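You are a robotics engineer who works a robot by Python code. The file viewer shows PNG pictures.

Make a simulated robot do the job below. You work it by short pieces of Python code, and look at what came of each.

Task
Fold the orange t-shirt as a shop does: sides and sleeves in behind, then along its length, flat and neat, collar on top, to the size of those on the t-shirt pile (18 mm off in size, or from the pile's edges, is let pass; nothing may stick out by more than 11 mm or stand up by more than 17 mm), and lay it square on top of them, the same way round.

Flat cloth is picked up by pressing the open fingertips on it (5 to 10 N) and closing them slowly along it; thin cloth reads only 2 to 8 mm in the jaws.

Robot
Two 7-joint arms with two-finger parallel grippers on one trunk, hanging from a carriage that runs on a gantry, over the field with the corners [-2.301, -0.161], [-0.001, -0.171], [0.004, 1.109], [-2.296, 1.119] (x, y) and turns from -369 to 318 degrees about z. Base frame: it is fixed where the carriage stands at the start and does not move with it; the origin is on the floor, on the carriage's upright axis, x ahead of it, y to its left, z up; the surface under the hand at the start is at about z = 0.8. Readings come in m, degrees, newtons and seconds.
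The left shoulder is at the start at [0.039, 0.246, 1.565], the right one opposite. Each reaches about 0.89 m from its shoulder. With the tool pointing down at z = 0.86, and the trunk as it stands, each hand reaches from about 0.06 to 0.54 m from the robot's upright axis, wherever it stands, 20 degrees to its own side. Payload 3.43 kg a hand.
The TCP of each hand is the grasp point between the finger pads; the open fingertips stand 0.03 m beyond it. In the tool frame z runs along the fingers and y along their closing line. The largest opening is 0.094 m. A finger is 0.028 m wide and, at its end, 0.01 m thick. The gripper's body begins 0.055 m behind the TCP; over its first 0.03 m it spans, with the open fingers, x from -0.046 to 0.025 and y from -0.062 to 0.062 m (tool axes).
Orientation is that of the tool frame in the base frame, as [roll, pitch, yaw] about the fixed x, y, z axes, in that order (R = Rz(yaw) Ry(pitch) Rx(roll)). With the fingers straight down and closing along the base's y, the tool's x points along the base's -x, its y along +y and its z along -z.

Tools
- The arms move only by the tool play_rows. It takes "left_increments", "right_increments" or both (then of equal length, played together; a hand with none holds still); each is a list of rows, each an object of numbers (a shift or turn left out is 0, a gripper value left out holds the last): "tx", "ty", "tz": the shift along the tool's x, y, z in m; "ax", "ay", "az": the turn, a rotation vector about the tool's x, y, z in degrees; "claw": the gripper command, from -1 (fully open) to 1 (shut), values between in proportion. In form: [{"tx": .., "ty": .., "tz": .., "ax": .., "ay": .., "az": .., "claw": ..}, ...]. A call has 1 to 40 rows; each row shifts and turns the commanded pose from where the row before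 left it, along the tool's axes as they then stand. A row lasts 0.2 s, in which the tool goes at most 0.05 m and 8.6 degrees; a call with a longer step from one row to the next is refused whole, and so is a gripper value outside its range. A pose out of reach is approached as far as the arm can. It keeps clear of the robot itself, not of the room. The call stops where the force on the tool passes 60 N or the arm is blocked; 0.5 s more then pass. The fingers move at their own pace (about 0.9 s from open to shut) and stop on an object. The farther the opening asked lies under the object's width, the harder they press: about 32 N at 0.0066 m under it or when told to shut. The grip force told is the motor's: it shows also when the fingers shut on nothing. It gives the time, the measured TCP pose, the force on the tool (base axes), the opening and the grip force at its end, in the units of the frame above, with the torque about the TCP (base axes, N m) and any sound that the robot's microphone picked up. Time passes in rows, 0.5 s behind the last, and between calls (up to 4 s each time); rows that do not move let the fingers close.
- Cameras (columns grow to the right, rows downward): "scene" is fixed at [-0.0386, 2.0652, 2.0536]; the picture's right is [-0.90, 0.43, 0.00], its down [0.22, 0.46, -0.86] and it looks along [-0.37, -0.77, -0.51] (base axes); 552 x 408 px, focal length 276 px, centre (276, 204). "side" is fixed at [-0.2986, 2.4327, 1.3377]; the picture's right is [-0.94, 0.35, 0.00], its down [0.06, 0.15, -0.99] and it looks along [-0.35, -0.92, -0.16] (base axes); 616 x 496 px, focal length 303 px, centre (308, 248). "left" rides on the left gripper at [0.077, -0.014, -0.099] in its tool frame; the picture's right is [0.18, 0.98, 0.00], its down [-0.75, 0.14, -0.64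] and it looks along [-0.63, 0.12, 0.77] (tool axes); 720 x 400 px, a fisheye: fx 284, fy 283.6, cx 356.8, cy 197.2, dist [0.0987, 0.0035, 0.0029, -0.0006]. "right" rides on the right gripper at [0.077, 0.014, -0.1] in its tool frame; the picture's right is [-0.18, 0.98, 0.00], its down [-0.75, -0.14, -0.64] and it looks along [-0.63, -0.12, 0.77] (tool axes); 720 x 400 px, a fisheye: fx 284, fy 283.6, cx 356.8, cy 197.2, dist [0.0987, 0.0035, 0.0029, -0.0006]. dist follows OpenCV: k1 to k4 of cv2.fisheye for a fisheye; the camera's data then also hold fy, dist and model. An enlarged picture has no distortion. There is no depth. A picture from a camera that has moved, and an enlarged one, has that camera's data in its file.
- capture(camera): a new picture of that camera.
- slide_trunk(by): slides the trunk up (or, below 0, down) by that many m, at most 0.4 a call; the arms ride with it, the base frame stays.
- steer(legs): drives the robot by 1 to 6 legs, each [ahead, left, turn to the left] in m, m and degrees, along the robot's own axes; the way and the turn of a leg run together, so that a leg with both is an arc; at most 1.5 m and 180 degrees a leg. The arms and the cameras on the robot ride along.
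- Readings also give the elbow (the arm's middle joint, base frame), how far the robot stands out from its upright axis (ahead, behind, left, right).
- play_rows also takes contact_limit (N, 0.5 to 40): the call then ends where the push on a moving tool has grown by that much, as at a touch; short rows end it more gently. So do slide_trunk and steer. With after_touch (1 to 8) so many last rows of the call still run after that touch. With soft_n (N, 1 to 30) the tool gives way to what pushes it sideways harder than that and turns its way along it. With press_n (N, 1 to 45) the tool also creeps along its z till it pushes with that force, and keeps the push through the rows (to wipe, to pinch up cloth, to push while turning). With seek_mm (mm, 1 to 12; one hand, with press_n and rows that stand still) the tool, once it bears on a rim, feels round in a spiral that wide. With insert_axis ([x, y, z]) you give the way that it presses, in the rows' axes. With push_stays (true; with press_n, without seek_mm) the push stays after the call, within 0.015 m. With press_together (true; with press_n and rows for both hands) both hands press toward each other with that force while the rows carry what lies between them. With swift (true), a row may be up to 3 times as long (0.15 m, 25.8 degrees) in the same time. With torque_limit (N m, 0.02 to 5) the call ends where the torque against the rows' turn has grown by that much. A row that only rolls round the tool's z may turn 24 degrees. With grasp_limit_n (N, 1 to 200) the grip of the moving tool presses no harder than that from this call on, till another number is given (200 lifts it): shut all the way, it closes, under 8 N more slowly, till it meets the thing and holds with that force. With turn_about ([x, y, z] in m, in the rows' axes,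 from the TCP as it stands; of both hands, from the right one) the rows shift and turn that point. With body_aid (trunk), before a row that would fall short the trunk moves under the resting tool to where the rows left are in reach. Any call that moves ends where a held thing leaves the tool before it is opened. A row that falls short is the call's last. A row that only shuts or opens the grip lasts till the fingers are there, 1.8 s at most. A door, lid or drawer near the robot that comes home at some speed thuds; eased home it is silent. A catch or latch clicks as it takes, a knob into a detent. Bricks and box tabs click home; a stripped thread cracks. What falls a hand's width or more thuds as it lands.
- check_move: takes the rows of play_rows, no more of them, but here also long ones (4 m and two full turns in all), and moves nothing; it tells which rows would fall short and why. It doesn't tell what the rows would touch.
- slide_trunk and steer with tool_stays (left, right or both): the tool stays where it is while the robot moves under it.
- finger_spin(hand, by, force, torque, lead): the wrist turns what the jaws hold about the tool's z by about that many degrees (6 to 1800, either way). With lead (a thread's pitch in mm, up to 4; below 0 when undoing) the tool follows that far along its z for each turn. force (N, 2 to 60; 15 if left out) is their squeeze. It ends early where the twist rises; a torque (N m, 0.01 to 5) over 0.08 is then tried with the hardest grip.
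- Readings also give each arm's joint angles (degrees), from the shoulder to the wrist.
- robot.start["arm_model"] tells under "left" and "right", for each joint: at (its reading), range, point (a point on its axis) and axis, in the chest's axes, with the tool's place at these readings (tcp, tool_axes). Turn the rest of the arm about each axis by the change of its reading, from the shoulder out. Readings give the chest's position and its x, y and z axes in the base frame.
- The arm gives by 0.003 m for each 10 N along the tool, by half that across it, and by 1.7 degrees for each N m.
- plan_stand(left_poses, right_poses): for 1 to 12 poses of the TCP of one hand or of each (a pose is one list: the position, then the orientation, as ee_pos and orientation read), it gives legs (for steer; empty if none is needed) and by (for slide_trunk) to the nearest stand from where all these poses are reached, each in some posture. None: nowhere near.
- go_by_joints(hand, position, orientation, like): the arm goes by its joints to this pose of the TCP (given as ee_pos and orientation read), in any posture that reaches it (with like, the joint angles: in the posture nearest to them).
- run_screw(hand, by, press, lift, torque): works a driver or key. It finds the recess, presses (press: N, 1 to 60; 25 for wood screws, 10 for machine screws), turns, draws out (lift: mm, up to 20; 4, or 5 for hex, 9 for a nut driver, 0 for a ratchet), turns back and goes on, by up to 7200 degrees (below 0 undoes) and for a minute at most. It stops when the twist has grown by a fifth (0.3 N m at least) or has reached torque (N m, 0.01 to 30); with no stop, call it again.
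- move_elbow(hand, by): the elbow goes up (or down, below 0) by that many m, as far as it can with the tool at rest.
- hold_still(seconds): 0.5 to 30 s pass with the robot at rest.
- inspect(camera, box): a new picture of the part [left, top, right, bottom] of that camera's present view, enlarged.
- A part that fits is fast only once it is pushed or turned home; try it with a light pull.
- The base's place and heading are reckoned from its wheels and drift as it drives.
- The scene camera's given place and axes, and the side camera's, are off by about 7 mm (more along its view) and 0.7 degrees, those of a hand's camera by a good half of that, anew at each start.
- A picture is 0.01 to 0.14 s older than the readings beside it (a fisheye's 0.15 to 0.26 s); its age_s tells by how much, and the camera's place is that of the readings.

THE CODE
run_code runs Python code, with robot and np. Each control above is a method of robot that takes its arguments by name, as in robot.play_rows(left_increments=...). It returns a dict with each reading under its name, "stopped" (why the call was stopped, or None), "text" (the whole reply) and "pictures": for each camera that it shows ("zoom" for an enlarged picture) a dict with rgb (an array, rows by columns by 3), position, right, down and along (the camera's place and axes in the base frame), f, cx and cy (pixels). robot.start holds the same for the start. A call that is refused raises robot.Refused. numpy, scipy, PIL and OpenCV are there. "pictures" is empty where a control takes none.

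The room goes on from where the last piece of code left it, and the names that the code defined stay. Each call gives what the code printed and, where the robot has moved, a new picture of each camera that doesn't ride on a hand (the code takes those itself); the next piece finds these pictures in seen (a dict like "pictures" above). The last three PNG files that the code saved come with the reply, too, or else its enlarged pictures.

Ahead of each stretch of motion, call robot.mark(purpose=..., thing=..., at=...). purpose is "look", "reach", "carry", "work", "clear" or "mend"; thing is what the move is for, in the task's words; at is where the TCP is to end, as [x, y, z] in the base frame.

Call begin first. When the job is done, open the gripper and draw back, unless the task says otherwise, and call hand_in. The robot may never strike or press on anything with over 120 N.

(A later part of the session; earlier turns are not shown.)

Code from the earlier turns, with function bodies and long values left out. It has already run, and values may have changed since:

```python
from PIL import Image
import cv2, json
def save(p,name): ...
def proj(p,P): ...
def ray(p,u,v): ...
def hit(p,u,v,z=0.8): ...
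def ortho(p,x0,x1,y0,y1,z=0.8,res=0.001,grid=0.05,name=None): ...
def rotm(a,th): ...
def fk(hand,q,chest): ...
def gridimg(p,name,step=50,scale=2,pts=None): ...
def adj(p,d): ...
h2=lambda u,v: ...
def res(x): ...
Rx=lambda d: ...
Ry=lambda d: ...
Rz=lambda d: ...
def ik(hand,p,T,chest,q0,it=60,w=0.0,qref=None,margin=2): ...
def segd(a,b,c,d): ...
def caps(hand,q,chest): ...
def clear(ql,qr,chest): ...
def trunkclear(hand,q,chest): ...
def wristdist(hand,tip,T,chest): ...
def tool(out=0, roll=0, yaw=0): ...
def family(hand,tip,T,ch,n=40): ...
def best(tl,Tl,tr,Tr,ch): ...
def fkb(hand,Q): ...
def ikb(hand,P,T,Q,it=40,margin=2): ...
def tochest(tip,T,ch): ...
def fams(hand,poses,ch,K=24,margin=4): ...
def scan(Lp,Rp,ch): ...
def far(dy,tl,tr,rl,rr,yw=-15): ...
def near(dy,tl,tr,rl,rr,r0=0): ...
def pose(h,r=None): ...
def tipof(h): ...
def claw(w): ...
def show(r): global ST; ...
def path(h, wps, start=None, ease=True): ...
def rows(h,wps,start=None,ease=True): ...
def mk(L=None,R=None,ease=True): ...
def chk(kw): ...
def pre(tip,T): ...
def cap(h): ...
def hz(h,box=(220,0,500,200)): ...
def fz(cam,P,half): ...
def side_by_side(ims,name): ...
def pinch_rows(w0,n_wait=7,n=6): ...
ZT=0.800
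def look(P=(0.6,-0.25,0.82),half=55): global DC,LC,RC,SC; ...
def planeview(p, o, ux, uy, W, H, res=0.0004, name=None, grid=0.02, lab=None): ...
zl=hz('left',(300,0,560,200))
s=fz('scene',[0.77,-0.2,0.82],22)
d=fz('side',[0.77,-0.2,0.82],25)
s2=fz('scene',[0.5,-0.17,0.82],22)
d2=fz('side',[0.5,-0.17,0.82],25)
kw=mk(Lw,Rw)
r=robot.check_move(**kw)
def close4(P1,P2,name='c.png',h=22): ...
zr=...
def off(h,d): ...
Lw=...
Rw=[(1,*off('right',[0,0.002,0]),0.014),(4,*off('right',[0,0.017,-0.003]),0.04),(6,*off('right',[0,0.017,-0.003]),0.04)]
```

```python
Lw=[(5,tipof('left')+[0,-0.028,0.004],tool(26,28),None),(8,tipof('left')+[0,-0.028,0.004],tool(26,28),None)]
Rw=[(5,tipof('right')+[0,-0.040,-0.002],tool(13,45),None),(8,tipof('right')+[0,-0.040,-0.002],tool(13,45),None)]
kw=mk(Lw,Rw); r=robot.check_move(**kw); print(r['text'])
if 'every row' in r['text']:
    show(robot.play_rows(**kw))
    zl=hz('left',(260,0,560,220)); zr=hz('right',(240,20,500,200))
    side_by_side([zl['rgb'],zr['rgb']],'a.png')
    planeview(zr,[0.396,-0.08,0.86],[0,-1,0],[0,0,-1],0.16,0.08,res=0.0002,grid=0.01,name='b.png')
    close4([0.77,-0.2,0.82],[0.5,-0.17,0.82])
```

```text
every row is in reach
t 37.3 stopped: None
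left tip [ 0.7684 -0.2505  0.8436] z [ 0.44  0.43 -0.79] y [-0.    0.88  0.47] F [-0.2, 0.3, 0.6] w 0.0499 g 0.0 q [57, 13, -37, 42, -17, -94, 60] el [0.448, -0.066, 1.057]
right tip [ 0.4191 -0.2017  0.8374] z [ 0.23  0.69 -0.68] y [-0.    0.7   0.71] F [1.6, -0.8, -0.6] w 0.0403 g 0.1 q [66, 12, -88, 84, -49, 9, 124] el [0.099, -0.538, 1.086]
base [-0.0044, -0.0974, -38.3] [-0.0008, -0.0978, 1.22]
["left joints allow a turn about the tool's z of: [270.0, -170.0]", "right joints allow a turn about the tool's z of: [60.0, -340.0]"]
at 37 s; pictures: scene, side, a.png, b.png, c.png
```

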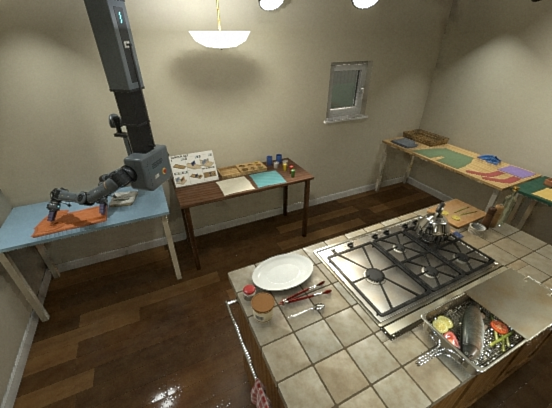

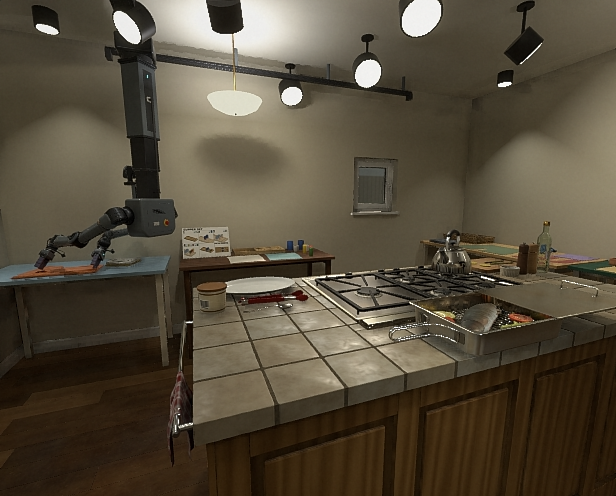

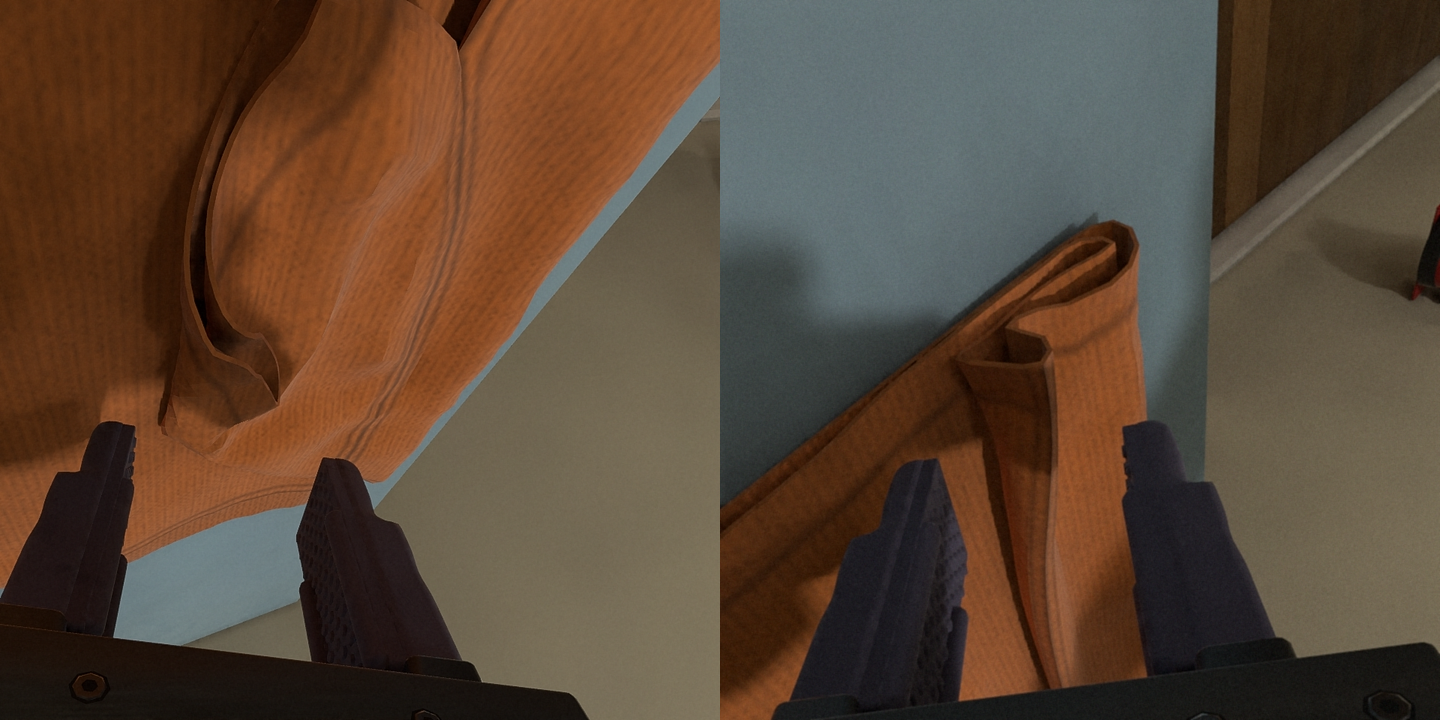

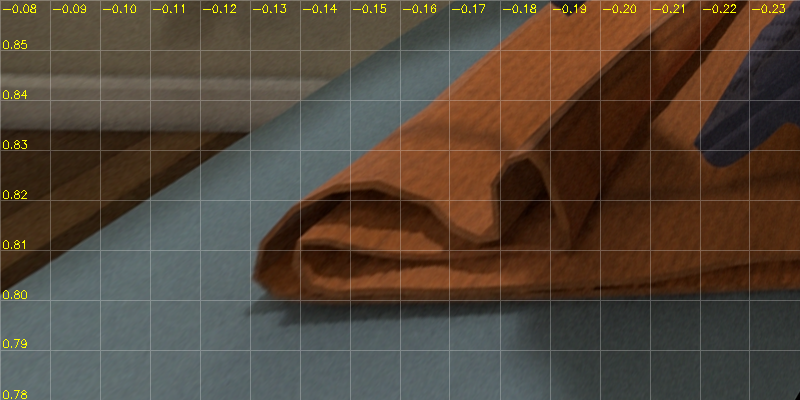

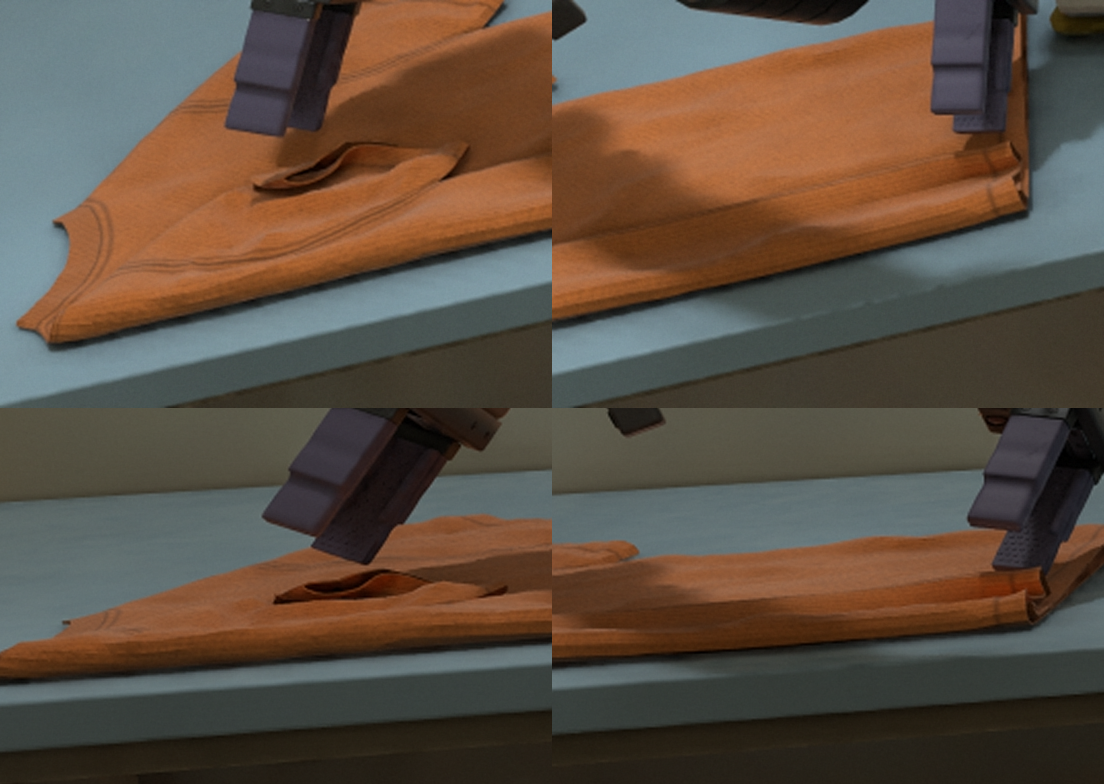

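```python
def tri(*obs):
    A_=np.zeros((3,3)); b=np.zeros(3)
    for p,u,v in obs:
        d=ray(p,u,v); w=1/max(0.15,0.25*np.linalg.norm(p['position']-[0.6,-0.25,0.8]))**2
        M=(np.eye(3)-np.outer(d,d))*w; A_+=M; b+=M@p['position']
    X=np.linalg.solve(A_,b); return X.round(4),[np.round(proj(p,X)-[u,v],1).tolist() for p,u,v in obs]
s=fz('scene',[0.77,-0.2,0.82],22); d=fz('side',[0.77,-0.2,0.82],25)
print(tri((zl,278,402),(s,256,188),(d,275+32,602-408+60)))
ortho(zl,0.66,0.88,-0.32,-0.10,z=0.82,res=0.0003,grid=0.01,name='a.png');
gridimg(s,'b.png',scale=2)
```

```text
(array([ 0.7741, -0.2143,  0.8146]), [[-0.0, 1.8], [15.1, 11.2], [6.8, -0.2]])
at 37 s; pictures: a.png, b.png
```

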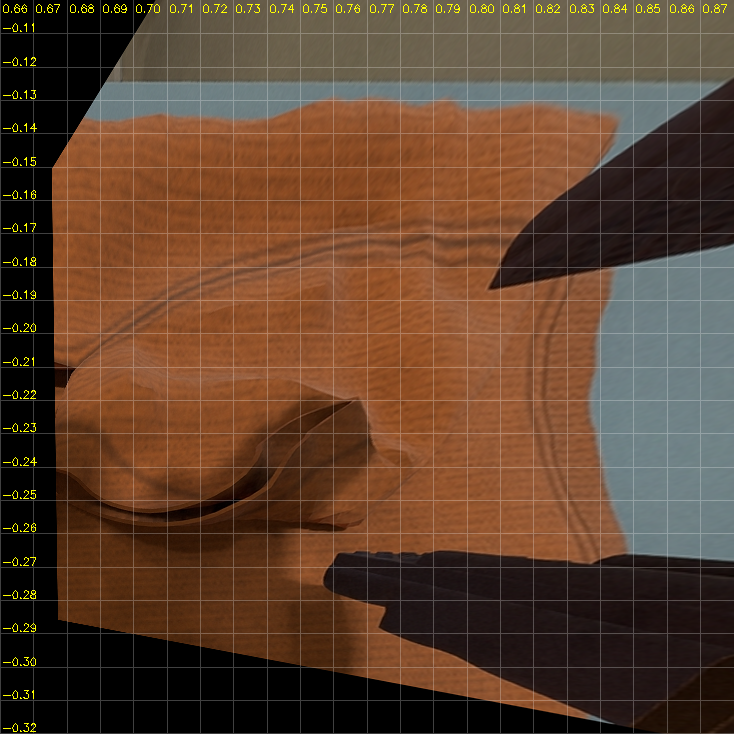

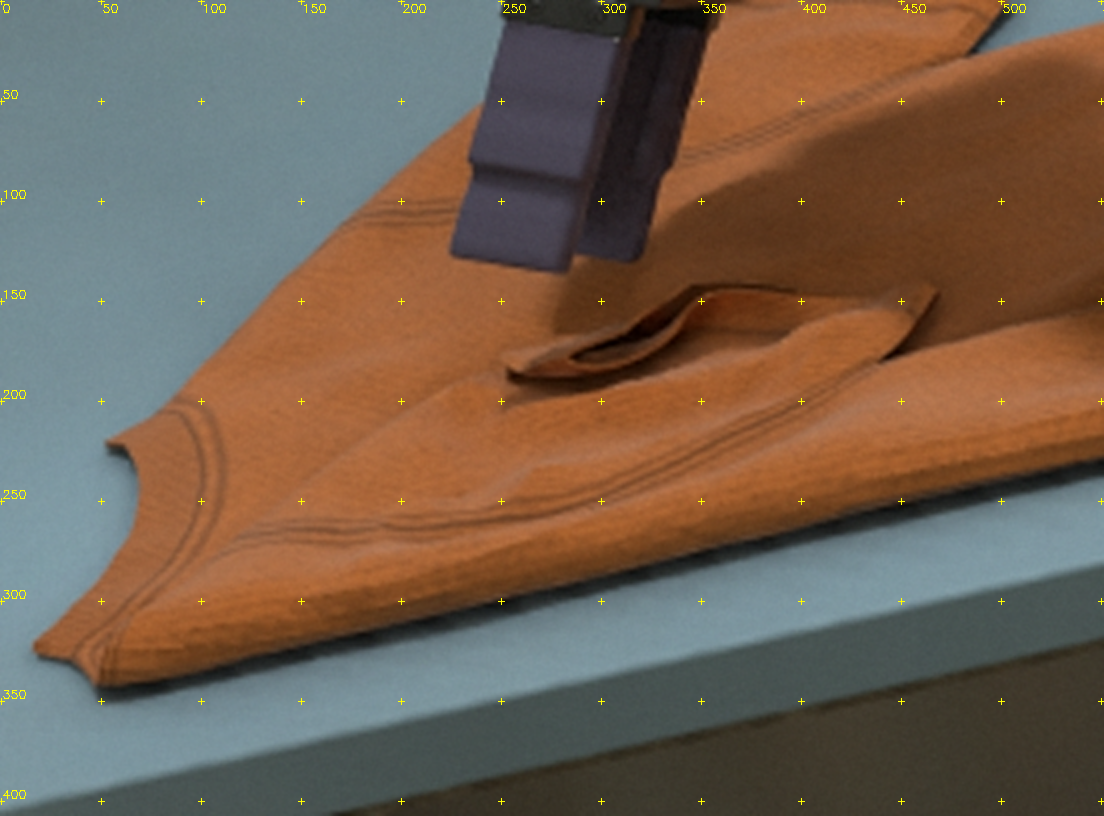

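```python
def edge(E,T,w,sy=-1,sx=1): return np.array(E)-T@np.array([0.014*sx,sy*(w/2+0.009),0])
TL=tool(18,15); TR=tool(13,25)
Lw=[(3,edge([0.745,-0.250,0.846],tool(22,22),0.05),tool(22,22),None),(6,edge([0.734,-0.205,0.835],TL,0.05),TL,None),(9,edge([0.734,-0.210,0.8145],TL,0.05),TL,None),(14,edge([0.748,-0.268,0.8135],TL,0.05),TL,None),(18,edge([0.755,-0.305,0.8135],TL,0.05),TL,None),(21,edge([0.752,-0.325,0.85],TL,0.05),TL,None),(23,edge([0.752,-0.325,0.85],TL,0.05),TL,None)]
Rw=[(3,edge([0.402,-0.195,0.843],tool(13,35),0.04),tool(13,35),None),(6,edge([0.398,-0.150,0.835],TR,0.04),TR,None),(9,edge([0.398,-0.150,0.815],TR,0.04),TR,None),(14,edge([0.399,-0.19,0.814],TR,0.04),TR,None),(18,edge([0.400,-0.222,0.814],TR,0.04),TR,None),(21,edge([0.400,-0.245,0.85],TR,0.04),TR,None),(23,edge([0.400,-0.245,0.85],TR,0.04),TR,None)]
kw=mk(Lw,Rw); r=robot.check_move(**kw); print(r['text'])
if 'every row' in r['text']:
    robot.mark(purpose='work',thing='orange t-shirt, smooth near sleeve and side flat',at=[0.755,-0.30,0.89])
    show(robot.play_rows(**kw))
    zl=hz('left',(260,0,620,240)); zr=hz('right',(280,10,560,200))
    side_by_side([zl['rgb'],zr['rgb']],'a.png')
    planeview(zr,[0.396,-0.08,0.86],[0,-1,0],[0,0,-1],0.16,0.08,res=0.0002,grid=0.01,name='b.png')
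    close4([0.77,-0.2,0.82],[0.5,-0.17,0.82])
```

```text
every row is in reach
t 42.4 stopped: None
left tip [ 0.7654 -0.2927  0.8631] z [ 0.3   0.25 -0.92] y [-0.    0.97  0.26] F [-1.2, 0.2, -0.1] w 0.0499 g 0.1 q [60, 8, -22, 36, -18, -91, 58] el [0.447, -0.09, 1.078]
right tip [ 0.4137 -0.2203  0.8645] z [ 0.23  0.41 -0.88] y [-0.    0.91  0.42] F [2.9, 0.0, -0.6] w 0.0403 g 0.1 q [78, 7, -91, 91, -61, -4, 135] el [0.133, -0.53, 1.145]
base [-0.0044, -0.0974, -38.3] [-0.0006, -0.0978, 1.2191]
["left joints allow a turn about the tool's z of: [260.0, -170.0]", "right joints allow a turn about the tool's z of: [50.0, -340.0]"]
at 42 s; pictures: scene, side, a.png, b.png, c.png
```

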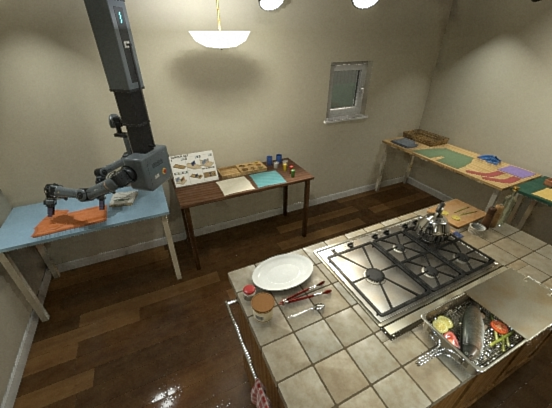

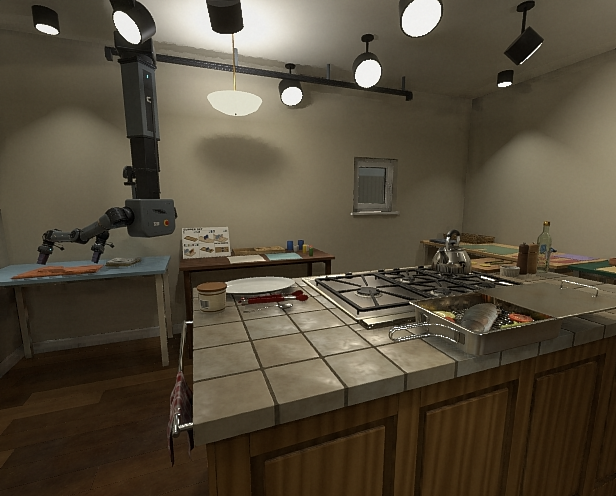

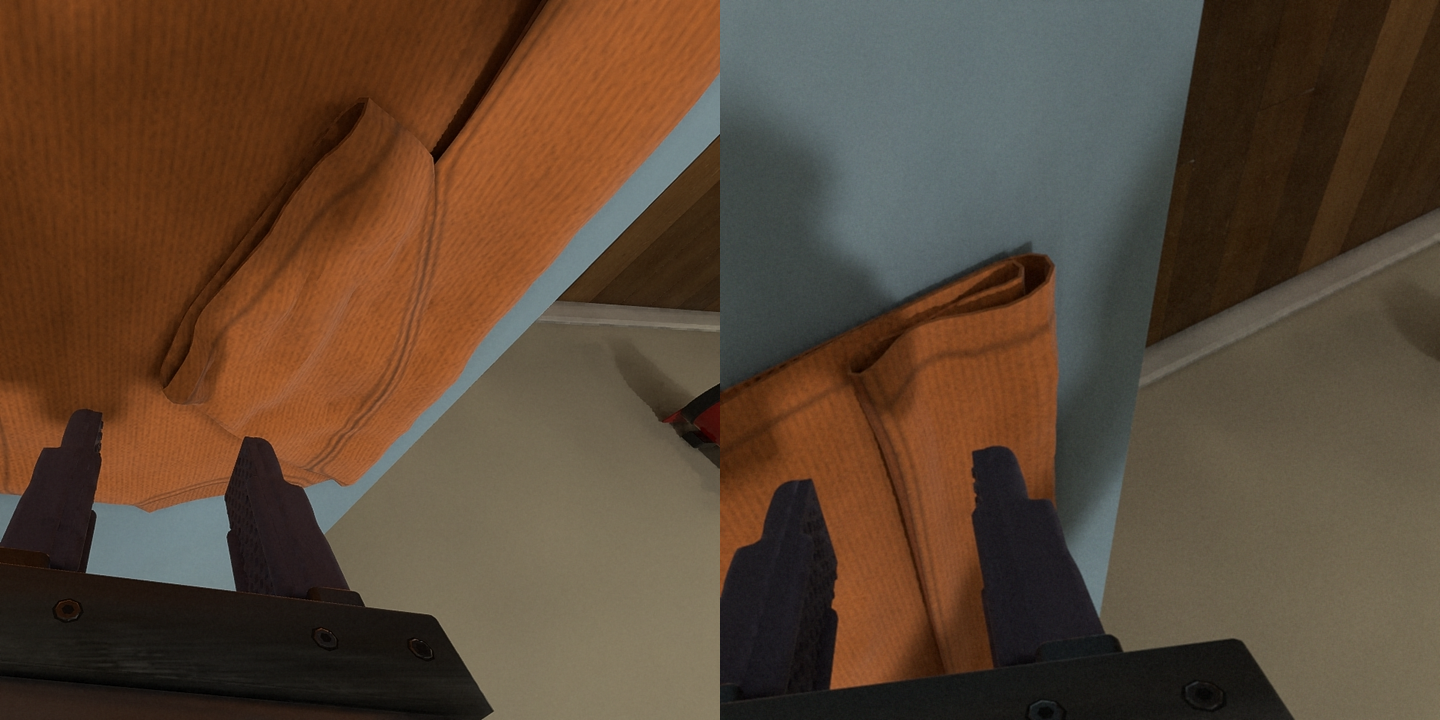

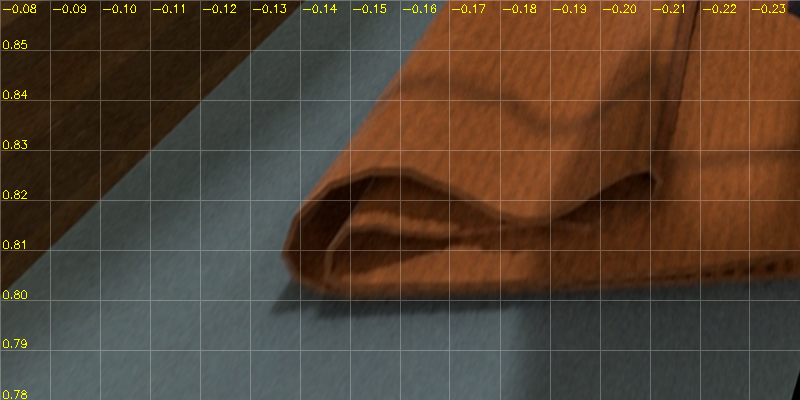

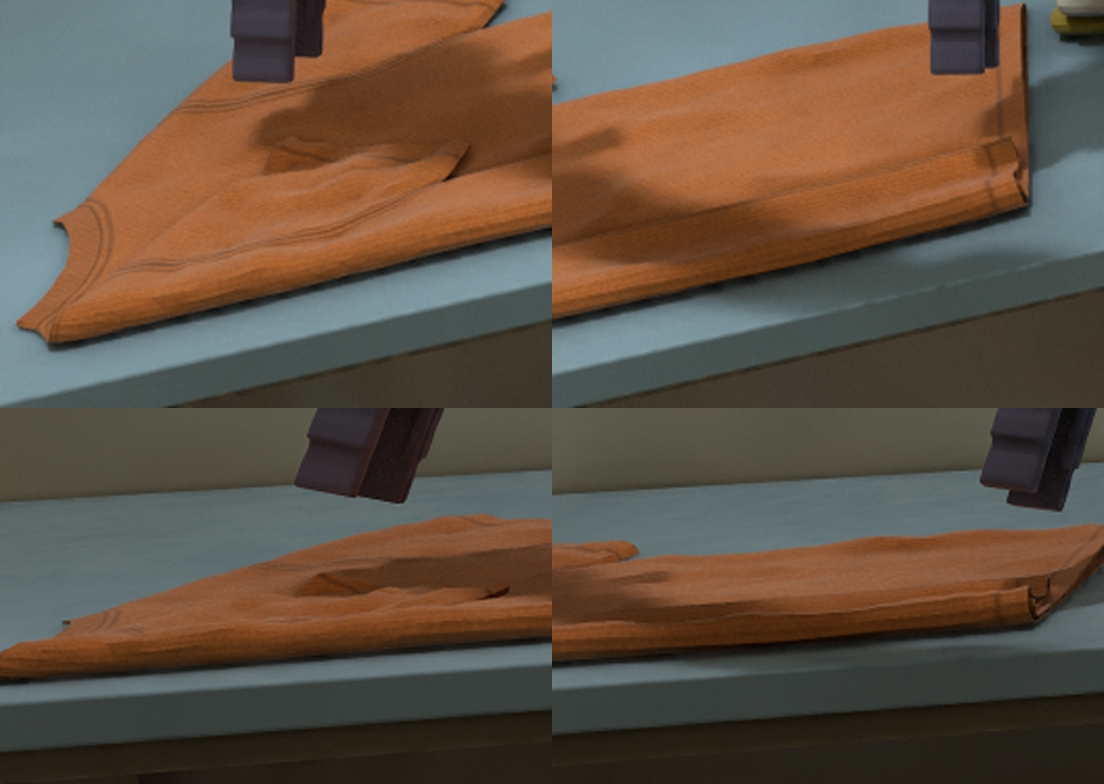

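```python
LC=cap('left'); RC=cap('right')
ortho(LC,0.60,0.95,-0.56,-0.06,z=0.804,res=0.0006,name='a.png'); ortho(RC,0.30,0.65,-0.56,-0.06,z=0.804,res=0.0006,name='b.png')
SC=fz('scene',(0.62,-0.27,0.82),50); ortho(SC,0.3,0.95,-0.55,0.0,z=0.803,name='c.png')
def far(tl,tr,rl,rr,yw):
    Lp=[([0.777,-0.455,ZT],tool(tl,0,yw)),([0.77,-0.30,ZT+0.10],tool(tl,-rl/2,0)),([0.765,-0.19,ZT+0.03],tool(tl-5,-rl,0))]
    Rp=[([0.427,-0.383,ZT],tool(tr)),([0.425,-0.35,ZT+0.04],tool(tr,-rr/2)),([0.424,-0.28,ZT+0.025],tool(tr,-rr))]
    return Lp,Rp
for hz_ in (1.17,1.22):
  for hd in (-42,-46,-50,-54):
    ch=[0,-0.168,hz_,hd]
    print(ch,scan(*far(22,13,35,45,-10),ch),'|',scan(*far(28,20,35,45,-10),ch))
```

```text
[0, -0.168, 1.17, -42]  [11  5  113] [18  0  ---] [21  0  ---] |  [19  6  115] [17 11  185] [16  0  ---]
[0, -0.168, 1.17, -46]  [16  7  122] [14  7   47] [18  0  ---] |  [17 10   85] [19 12  185] [17  0  ---]
[0, -0.168, 1.17, -50]  [20  5  136] [17  9  182] [18  0  ---] |  [16  4  175] [18  6  185] [21  0  ---]
[0, -0.168, 1.17, -54]  [16  6  152] [19  0  ---] [19  0  ---] |  [18  5  168] [12  9  176] [21  0  ---]
[0, -0.168, 1.22, -42]  [ 9 14  106] [15  8  186] [16  0  ---] |  [11 13  139] [18 13  185] [16  0  ---]
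[0, -0.168, 1.22, -46]  [11 13  114] [18 12  186] [19  0  ---] |  [18 12  150] [16  8   91] [21  0  ---]
[0, -0.168, 1.22, -50]  [19  6  121] [15  9  186] [20  0  ---] |  [17 14  171] [16 11  109] [20  0  ---]
[0, -0.168, 1.22, -54]  [14  7   63] [14  0  ---] [20  0  ---] |  [18 12  134] [19 13  185] [18  0  ---]
at 42 s; pictures: a.png, b.png, c.png
```

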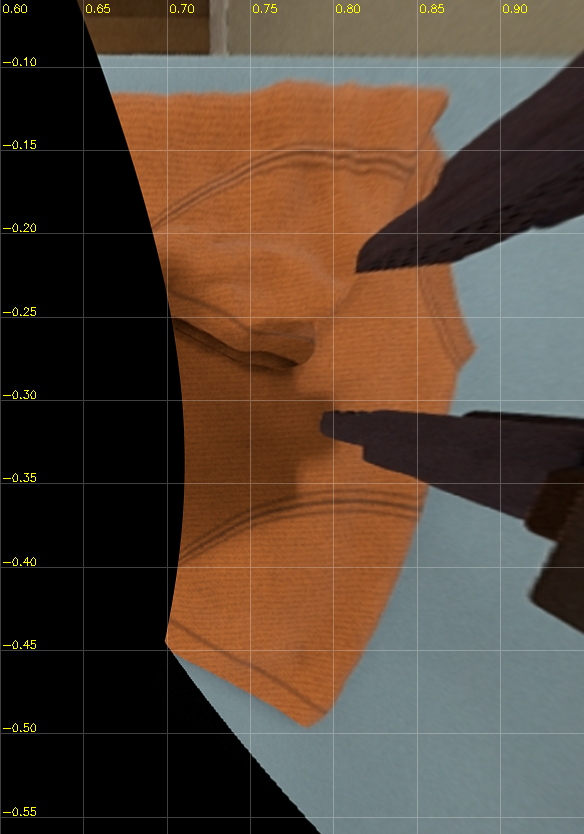

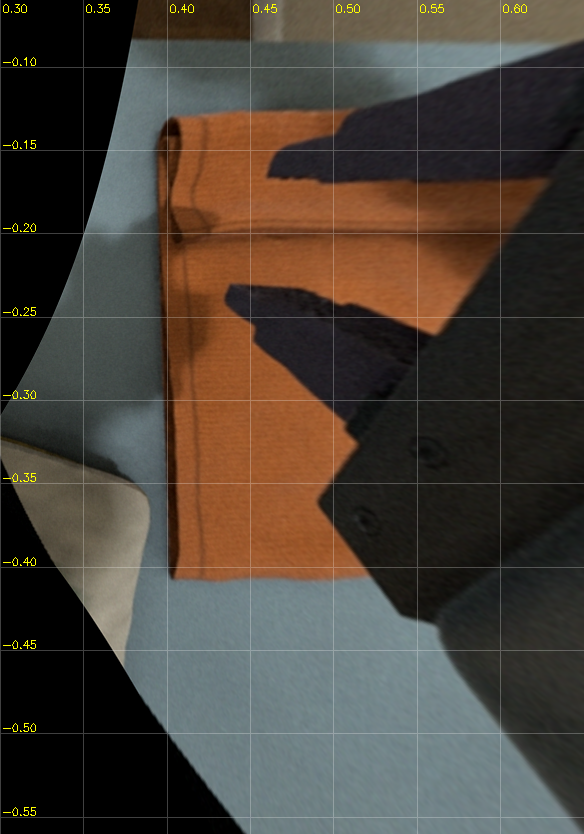

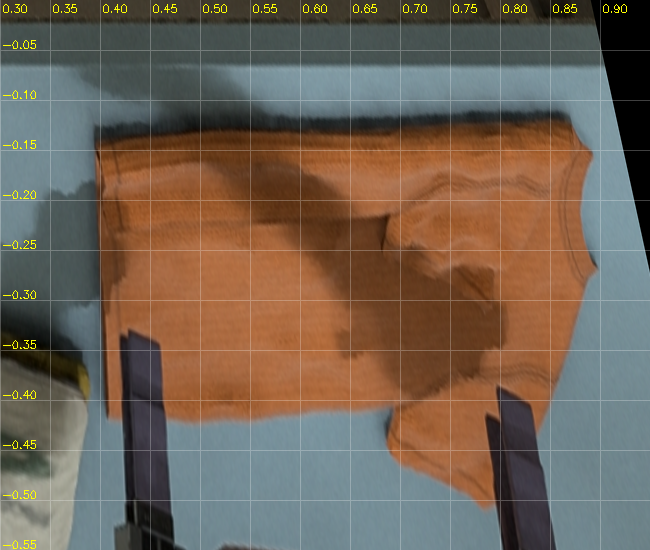

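```python
for hz_ in (1.22,1.27):
  for ya in (-0.168,-0.13):
   for hd in (-34,-38,-42,-46):
    ch=[0,ya,hz_,hd]
    print(ch,scan(*far(30,15,35,30,-15),ch),'|',scan(*far(35,25,35,40,-15),ch))
for hd in (-20,-25,-30):
    ch=[0,-0.168,1.22,hd]
    print(ch,scan(*far(20,13,35,50,-10),ch))
```

```text
[0, -0.168, 1.22, -34]  [ 0 15  ---] [18 15   33] [17  8  177] |  [ 7  9  131] [16  6  182] [14  8  103]
[0, -0.168, 1.22, -38]  [ 7 15  117] [19 11  172] [19 10  150] |  [15 18  138] [18 11   34] [15  7  185]
[0, -0.168, 1.22, -42]  [18 13  135] [16 14  172] [16 10  177] |  [19 13  105] [15 16  182] [11 13  143]
[0, -0.168, 1.22, -46]  [12 13  147] [18 12  172] [22  0  ---] |  [17 11  111] [17 17  182] [20 16  185]
[0, -0.13, 1.22, -34]  [ 0 14  ---] [18 15  172] [11  9  177] |  [ 0 15  ---] [14 12  182] [13 10  151]
[0, -0.13, 1.22, -38]  [ 0 13  ---] [16 21  172] [18 11  177] |  [ 0 15  ---] [13 12  104] [15  4  140]
[0, -0.13, 1.22, -42]  [ 7 10  113] [15 15  172] [17 10  177] |  [14 15  148] [18 14  182] [18  7  185]
[0, -0.13, 1.22, -46]  [15 15  136] [17 13  124] [17 12  156] |  [17 17  106] [17 10  182] [20 12  176]
[0, -0.168, 1.27, -34]  [ 0 11  ---] [16  9  172] [17 10  112] |  [ 0 13  ---] [16 10  182] [11 16   29]
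[0, -0.168, 1.27, -38]  [ 0 16  ---] [17 13  157] [16 15  131] |  [ 7 11  133] [17 11   73] [14 11  185]
[0, -0.168, 1.27, -42]  [13 14  120] [16 15  172] [14 11  177] |  [20 13  158] [17 14  182] [13 17  185]
[0, -0.168, 1.27, -46]  [15 12  133] [14 17  172] [14  0  ---] |  [18 16  177] [16 14  182] [18 12  185]
[0, -0.13, 1.27, -34]  [ 0 15  ---] [21 14  172] [13 12  173] |  [ 0 15  ---] [16  6  182] [17  8  185]
[0, -0.13, 1.27, -38]  [ 0 15  ---] [16 12  172] [12 14  177] |  [ 0 13  ---] [20 14  182] [15 13  185]
[0, -0.13, 1.27, -42]  [ 0 17  ---] [20 12  158] [14 11  177] |  [ 0 14  ---] [18 14  182] [20 17  185]
[0, -0.13, 1.27, -46]  [13 16  109] [15 14  172] [23 13  177] |  [17 15  156] [16 14  182] [19 13  185]
[0, -0.168, 1.22, -20]  [ 0 17  ---] [10  0  ---] [17  0  ---]
[0, -0.168, 1.22, -25]  [ 0 17  ---] [18  1   94] [19  0  ---]
[0, -0.168, 1.22, -30]  [ 0 15  ---] [17  2  103] [15  0  ---]
at 42 s; pictures: none, as the robot has not moved
```

```python
robot.mark(purpose='reach',thing='orange t-shirt, far sleeve and hem corner',at=[0.765,-0.455,0.83])
v=Rz(38.3)@np.array([-0.001,-0.068,0])
show(robot.steer(legs=[[float(v[0]),float(v[1]),-5.0]]))
TLg=tool(28,0,-15); TRg=tool(14)
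Lw=[(7,[0.775,-0.457,ZT+0.030],TLg,None),(9,[0.775,-0.457,ZT+0.030],TLg,None)]
Rw=[(7,[0.426,-0.381,ZT+0.030],TRg,None),(9,[0.426,-0.381,ZT+0.030],TRg,None)]
Lx=Lw+[(12,[0.775,-0.457,ZT+0.005],TLg,None),(17,[0.772,-0.40,ZT+0.08],tool(28,-5,-10),None),(22,[0.769,-0.31,ZT+0.105],tool(25,-15,-3),None),(30,[0.763,-0.19,ZT+0.03],tool(20,-35,8),None)]
Rx_=Rw+[(12,[0.426,-0.381,ZT+0.005],TRg,None),(17,[0.426,-0.37,ZT+0.03],tool(16,-12),None),(22,[0.425,-0.345,ZT+0.042],tool(20,-25),None),(30,[0.423,-0.28,ZT+0.025],tool(24,-40),None)]
chk(mk(Lx,Rx_))
```

```text
t 43.9 stopped: None
left tip [ 0.7409 -0.4289  0.8631] z [ 0.33  0.22 -0.92] y [0.08 0.96 0.26] F [-1.0, 0.7, 0.1] w 0.0499 g 0.0 q [60, 8, -22, 36, -18, -91, 58] el [0.441, -0.2, 1.078]
right tip [ 0.3966 -0.3253  0.8646] z [ 0.26  0.39 -0.88] y [0.08 0.9  0.42] F [1.6, -1.8, -0.5] w 0.0403 g 0.0 q [78, 7, -91, 92, -61, -4, 135] el [0.09, -0.61, 1.145]
base [-0.0053, -0.1689, -43.2] [-0.0051, -0.1672, 1.2191]
left_increments 30 max step 0.0249 4.55
right_increments 30 max step 0.0132 5.4
right hand would fall short: row 23, 24, 25, 26, 27, 28, 29 (row 23: joint 2, 5 at its end (1 is at the shoulder); short by 0.009 m and 2.0 degrees; another posture of the arm reaches the last pose; with body_aid the robot looks for a place from which the rows are in reach)
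at 44 s; pictures: scene, side
```

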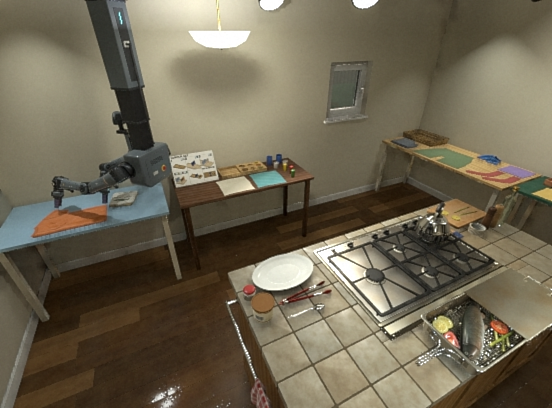

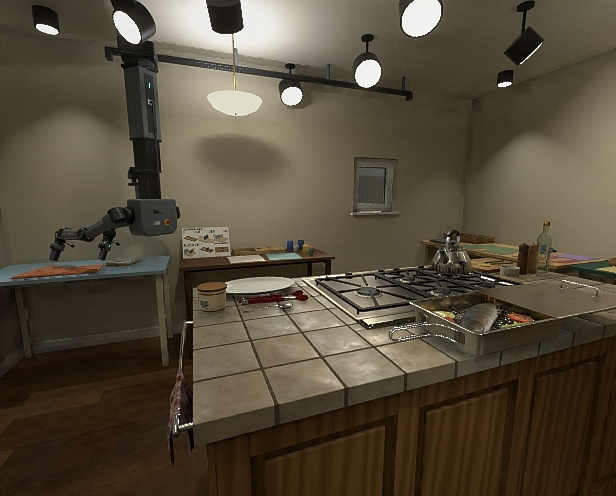

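```python
for tr_,rr_,yw_ in ((24,-25,0),(30,-30,0),(35,-35,0),(20,-18,0),(28,-28,10),(28,-28,-10)):
    Rx_=Rw+[(12,[0.426,-0.381,ZT+0.005],TRg,None),(17,[0.426,-0.37,ZT+0.03],tool(14+(tr_-14)*0.3,rr_*0.3,yw_*0.3),None),(22,[0.425,-0.345,ZT+0.042],tool(14+(tr_-14)*0.7,rr_*0.65,yw_*0.6),None),(30,[0.423,-0.28,ZT+0.025],tool(tr_,rr_,yw_),None)]
    print(tr_,rr_,yw_,robot.check_move(**mk(Lx,Rx_))['text'][:170])
```

```text
24 -25 0 right hand would fall short: row 27, 28, 29 (row 27: joint 2, 5 at its end (1 is at the shoulder); short by 0.013 m and 2.0 degrees; another posture of the arm reaches th
30 -30 0 right hand would fall short: row 26, 27, 28, 29 (row 26: joint 2, 5 at its end (1 is at the shoulder); short by 0.009 m and 1.0 degrees; another posture of the arm reache
35 -35 0 right hand would fall short: row 25, 26, 27, 28, 29 (row 25: joint 2, 5 at its end (1 is at the shoulder); short by 0.004 m and 1.0 degrees; another posture of the arm re
20 -18 0 right hand would fall short: row 28, 29 (row 28: joint 2, 5 at its end (1 is at the shoulder); short by 0.005 m and 1.0 degrees; another posture of the arm reaches the la
28 -28 10 every row is in reach
28 -28 -10 right hand would fall short: row 25, 26, 27, 28, 29 (row 25: joint 2, 5 at its end (1 is at the shoulder); short by 0.013 m and 2.0 degrees; another posture of the arm re
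at 44 s; pictures: scene, side
```

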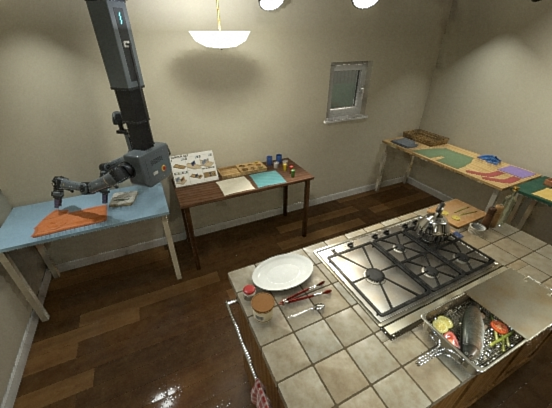

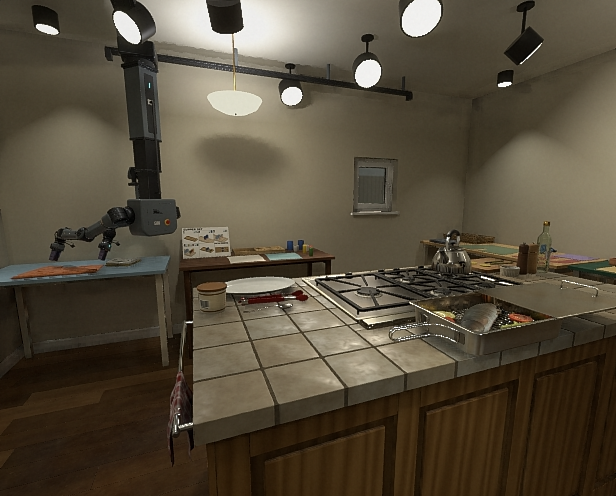

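```python
TLg=tool(27,0,-15); TRg=tool(14)
Lw=[(1,tipof('left')+[0.002,-0.002,-0.001],pose('left')[1],0.045),(8,[0.772,-0.457,ZT+0.024],TLg,0.045),(10,[0.772,-0.457,ZT+0.024],TLg,0.045)]
Rw=[(4,[0.418,-0.362,ZT+0.045],tool(14,10),None),(8,[0.424,-0.381,ZT+0.020],TRg,None),(10,[0.424,-0.381,ZT+0.020],TRg,None)]
kw=mk(Lw,Rw); r=robot.check_move(**kw); print(r['text'])
if 'every row' in r['text']:
    show(robot.play_rows(**kw))
    LC=cap('left'); RC=cap('right')
    side_by_side([hz('left')['rgb'],hz('right')['rgb']],'a.png')
    ortho(LC,0.68,0.92,-0.54,-0.24,z=0.803,res=0.0004,grid=0.02,name='b.png'); ortho(RC,0.32,0.54,-0.46,-0.10,z=0.803,res=0.0004,grid=0.02,name='c.png');
```

```text
every row is in reach
t 46.0 stopped: None
left tip [ 0.7719 -0.4573  0.8241] z [ 0.44 -0.12 -0.89] y [ 0.26  0.97 -0.  ] F [-0.3, 0.1, -1.3] w 0.0449 g 0.0 q [52, 12, -18, 45, -20, -69, 55] el [0.44, -0.161, 1.036]
right tip [ 0.4235 -0.3814  0.82  ] z [ 0.24  0.   -0.97] y [-0.  1.  0.] F [2.2, -0.8, -0.2] w 0.0403 g 0.0 q [83, -5, -101, 79, -67, -14, 129] el [0.138, -0.558, 1.171]
base [-0.0053, -0.1691, -43.2] [-0.0053, -0.1678, 1.2191]
["left joints allow a turn about the tool's z of: [330.0, -300.0]", "right joints allow a turn about the tool's z of: [50.0, -330.0]"]
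at 46 s; pictures: scene, side, a.png, b.png, c.png
```

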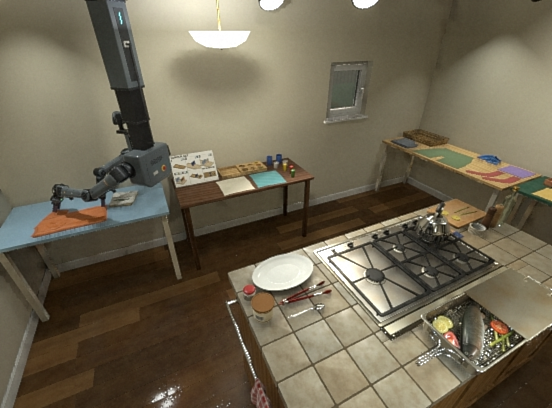

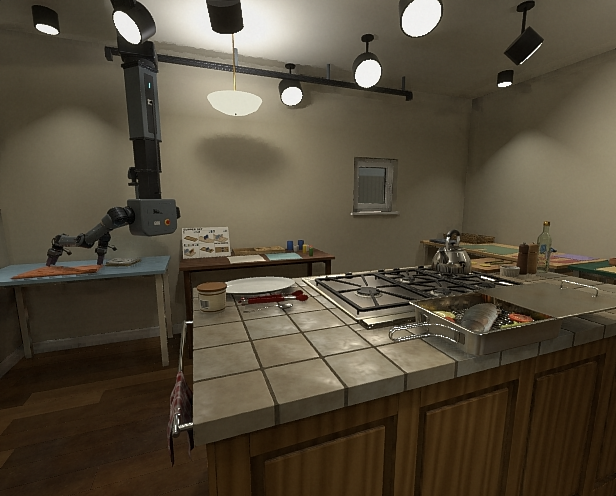

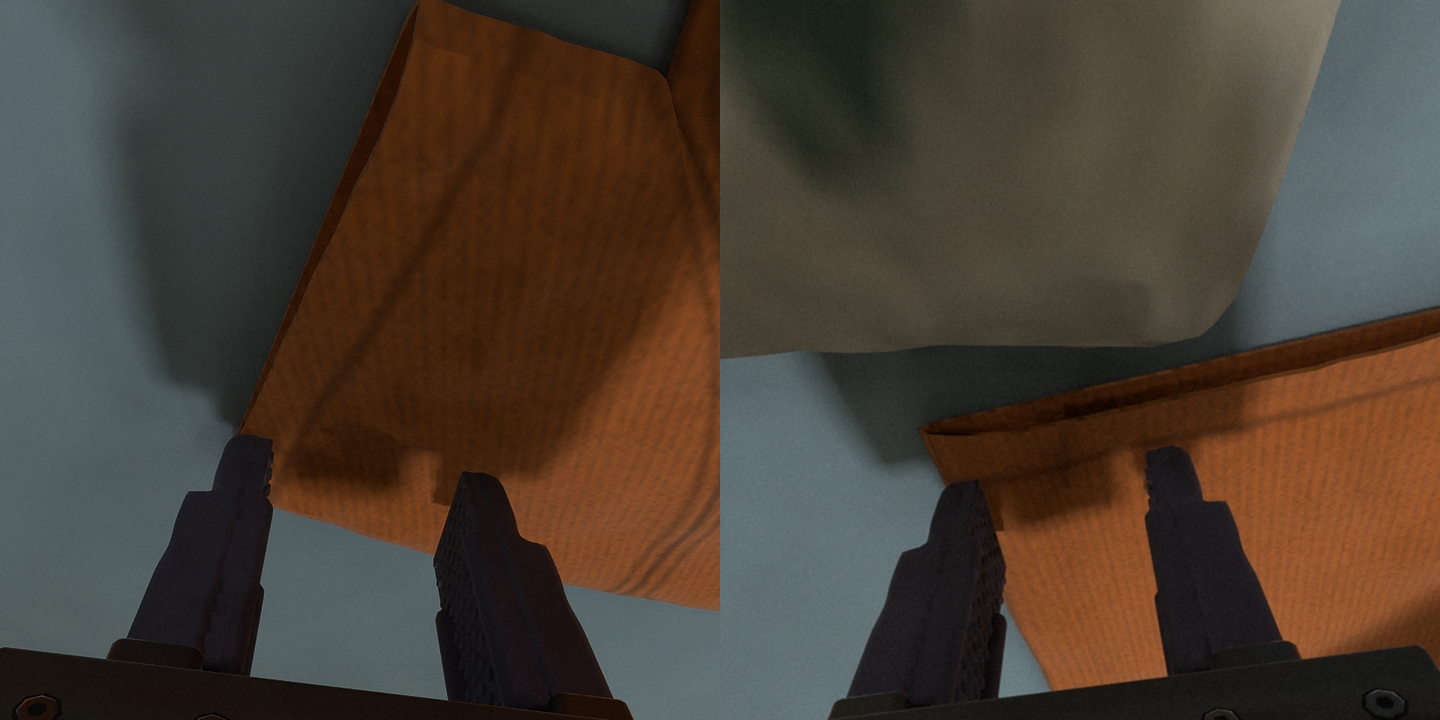

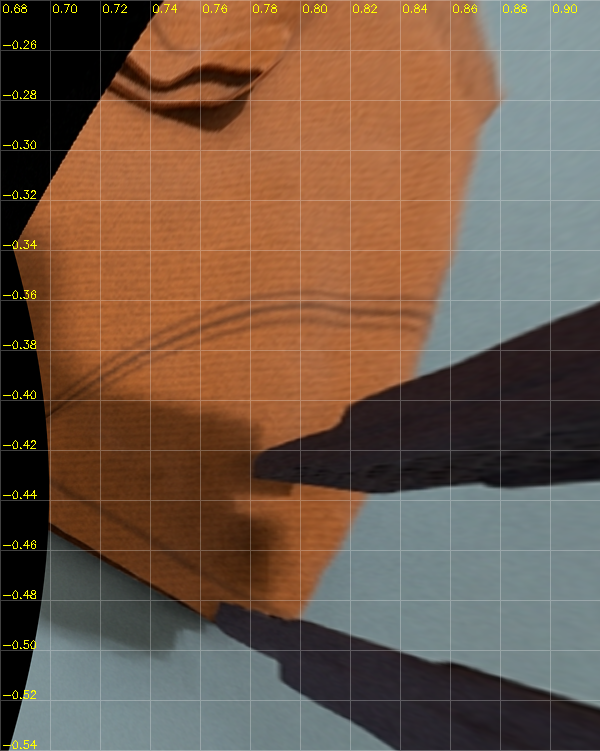

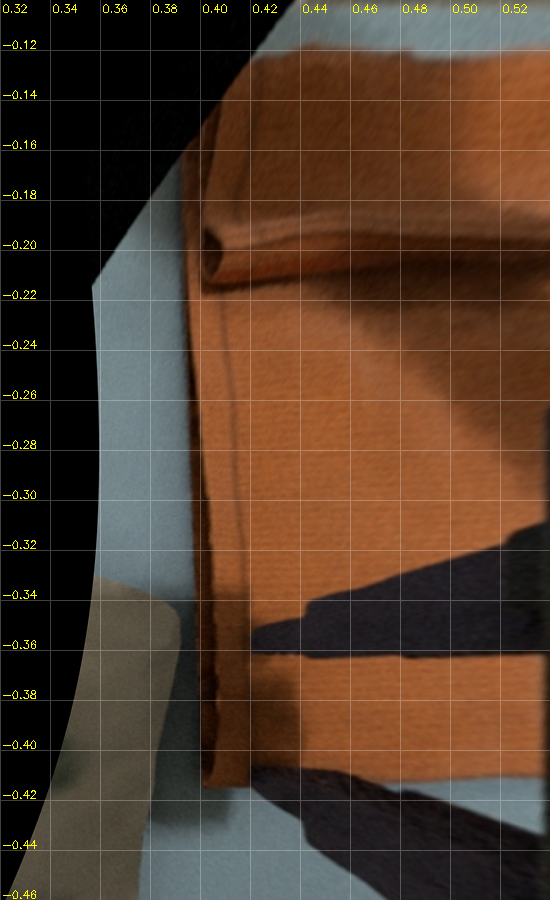

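```python
kw=mk([(3,[0.782,-0.461,ZT+0.016],TLg,None)],[(3,[0.419,-0.388,ZT+0.013],TRg,None)])
show(robot.play_rows(**kw))
def pinch_rows(w0,n_wait=5,n=4):
    return [{'tx':0.0} for _ in range(n_wait)]+[{'claw':claw(w)} for w in np.linspace(w0,0.014,n+1)[1:]]+[{'claw':1.0},{'claw':1.0}]
robot.mark(purpose='work',thing='orange t-shirt, pinch far side',at=[0.772,-0.458,0.835])
show(robot.play_rows(left_increments=pinch_rows(0.045),right_increments=pinch_rows(0.0405),press_n=7))
LC=cap('left'); RC=cap('right')
side_by_side([hz('left')['rgb'],hz('right')['rgb']],'a.png')
SC=fz('scene',(0.62,-0.27,0.82),50); ortho(SC,0.3,0.95,-0.55,0.0,z=0.803,name='b.png');
```

```text
t 47.0 stopped: None
left tip [ 0.7819 -0.4619  0.8164] z [ 0.44 -0.12 -0.89] y [ 0.26  0.97 -0.  ] F [-0.1, -0.8, -0.3] w 0.0449 g 0.1 q [55, 12, -20, 38, -18, -66, 53] el [0.443, -0.173, 1.051]
right tip [ 0.419  -0.3885  0.813 ] z [ 0.25 -0.   -0.97] y [ 0.  1. -0.] F [4.2, 0.2, -2.4] w 0.0403 g 0.0 q [82, -4, -102, 80, -66, -15, 129] el [0.133, -0.565, 1.167]
base [-0.0053, -0.169, -43.2] [-0.0052, -0.1679, 1.2191]
["left joints allow a turn about the tool's z of: [270.0, -200.0]", "right joints allow a turn about the tool's z of: [50.0, -330.0]"]
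t 56.0 stopped: None
left tip [ 0.7906 -0.4658  0.8086] z [ 0.44 -0.11 -0.89] y [0.26 0.97 0.  ] F [-1.8, 1.1, 7.5] w 0.0041 g 9.0 q [58, 10, -21, 30, -16, -62, 51] el [0.444, -0.186, 1.067]
right tip [ 0.4245 -0.3885  0.8057] z [ 0.25 -0.   -0.97] y [-0.    1.   -0.01] F [4.1, 0.1, 6.0] w 0.0041 g 8.2 q [81, -4, -102, 78, -66, -16, 127] el [0.134, -0.561, 1.161]
base [-0.0053, -0.1691, -43.2] [-0.0042, -0.1683, 1.2192]
["left joints allow a turn about the tool's z of: [250.0, -180.0]", "right joints allow a turn about the tool's z of: [60.0, -330.0]"]
at 56 s; pictures: scene, side, a.png, b.png
```

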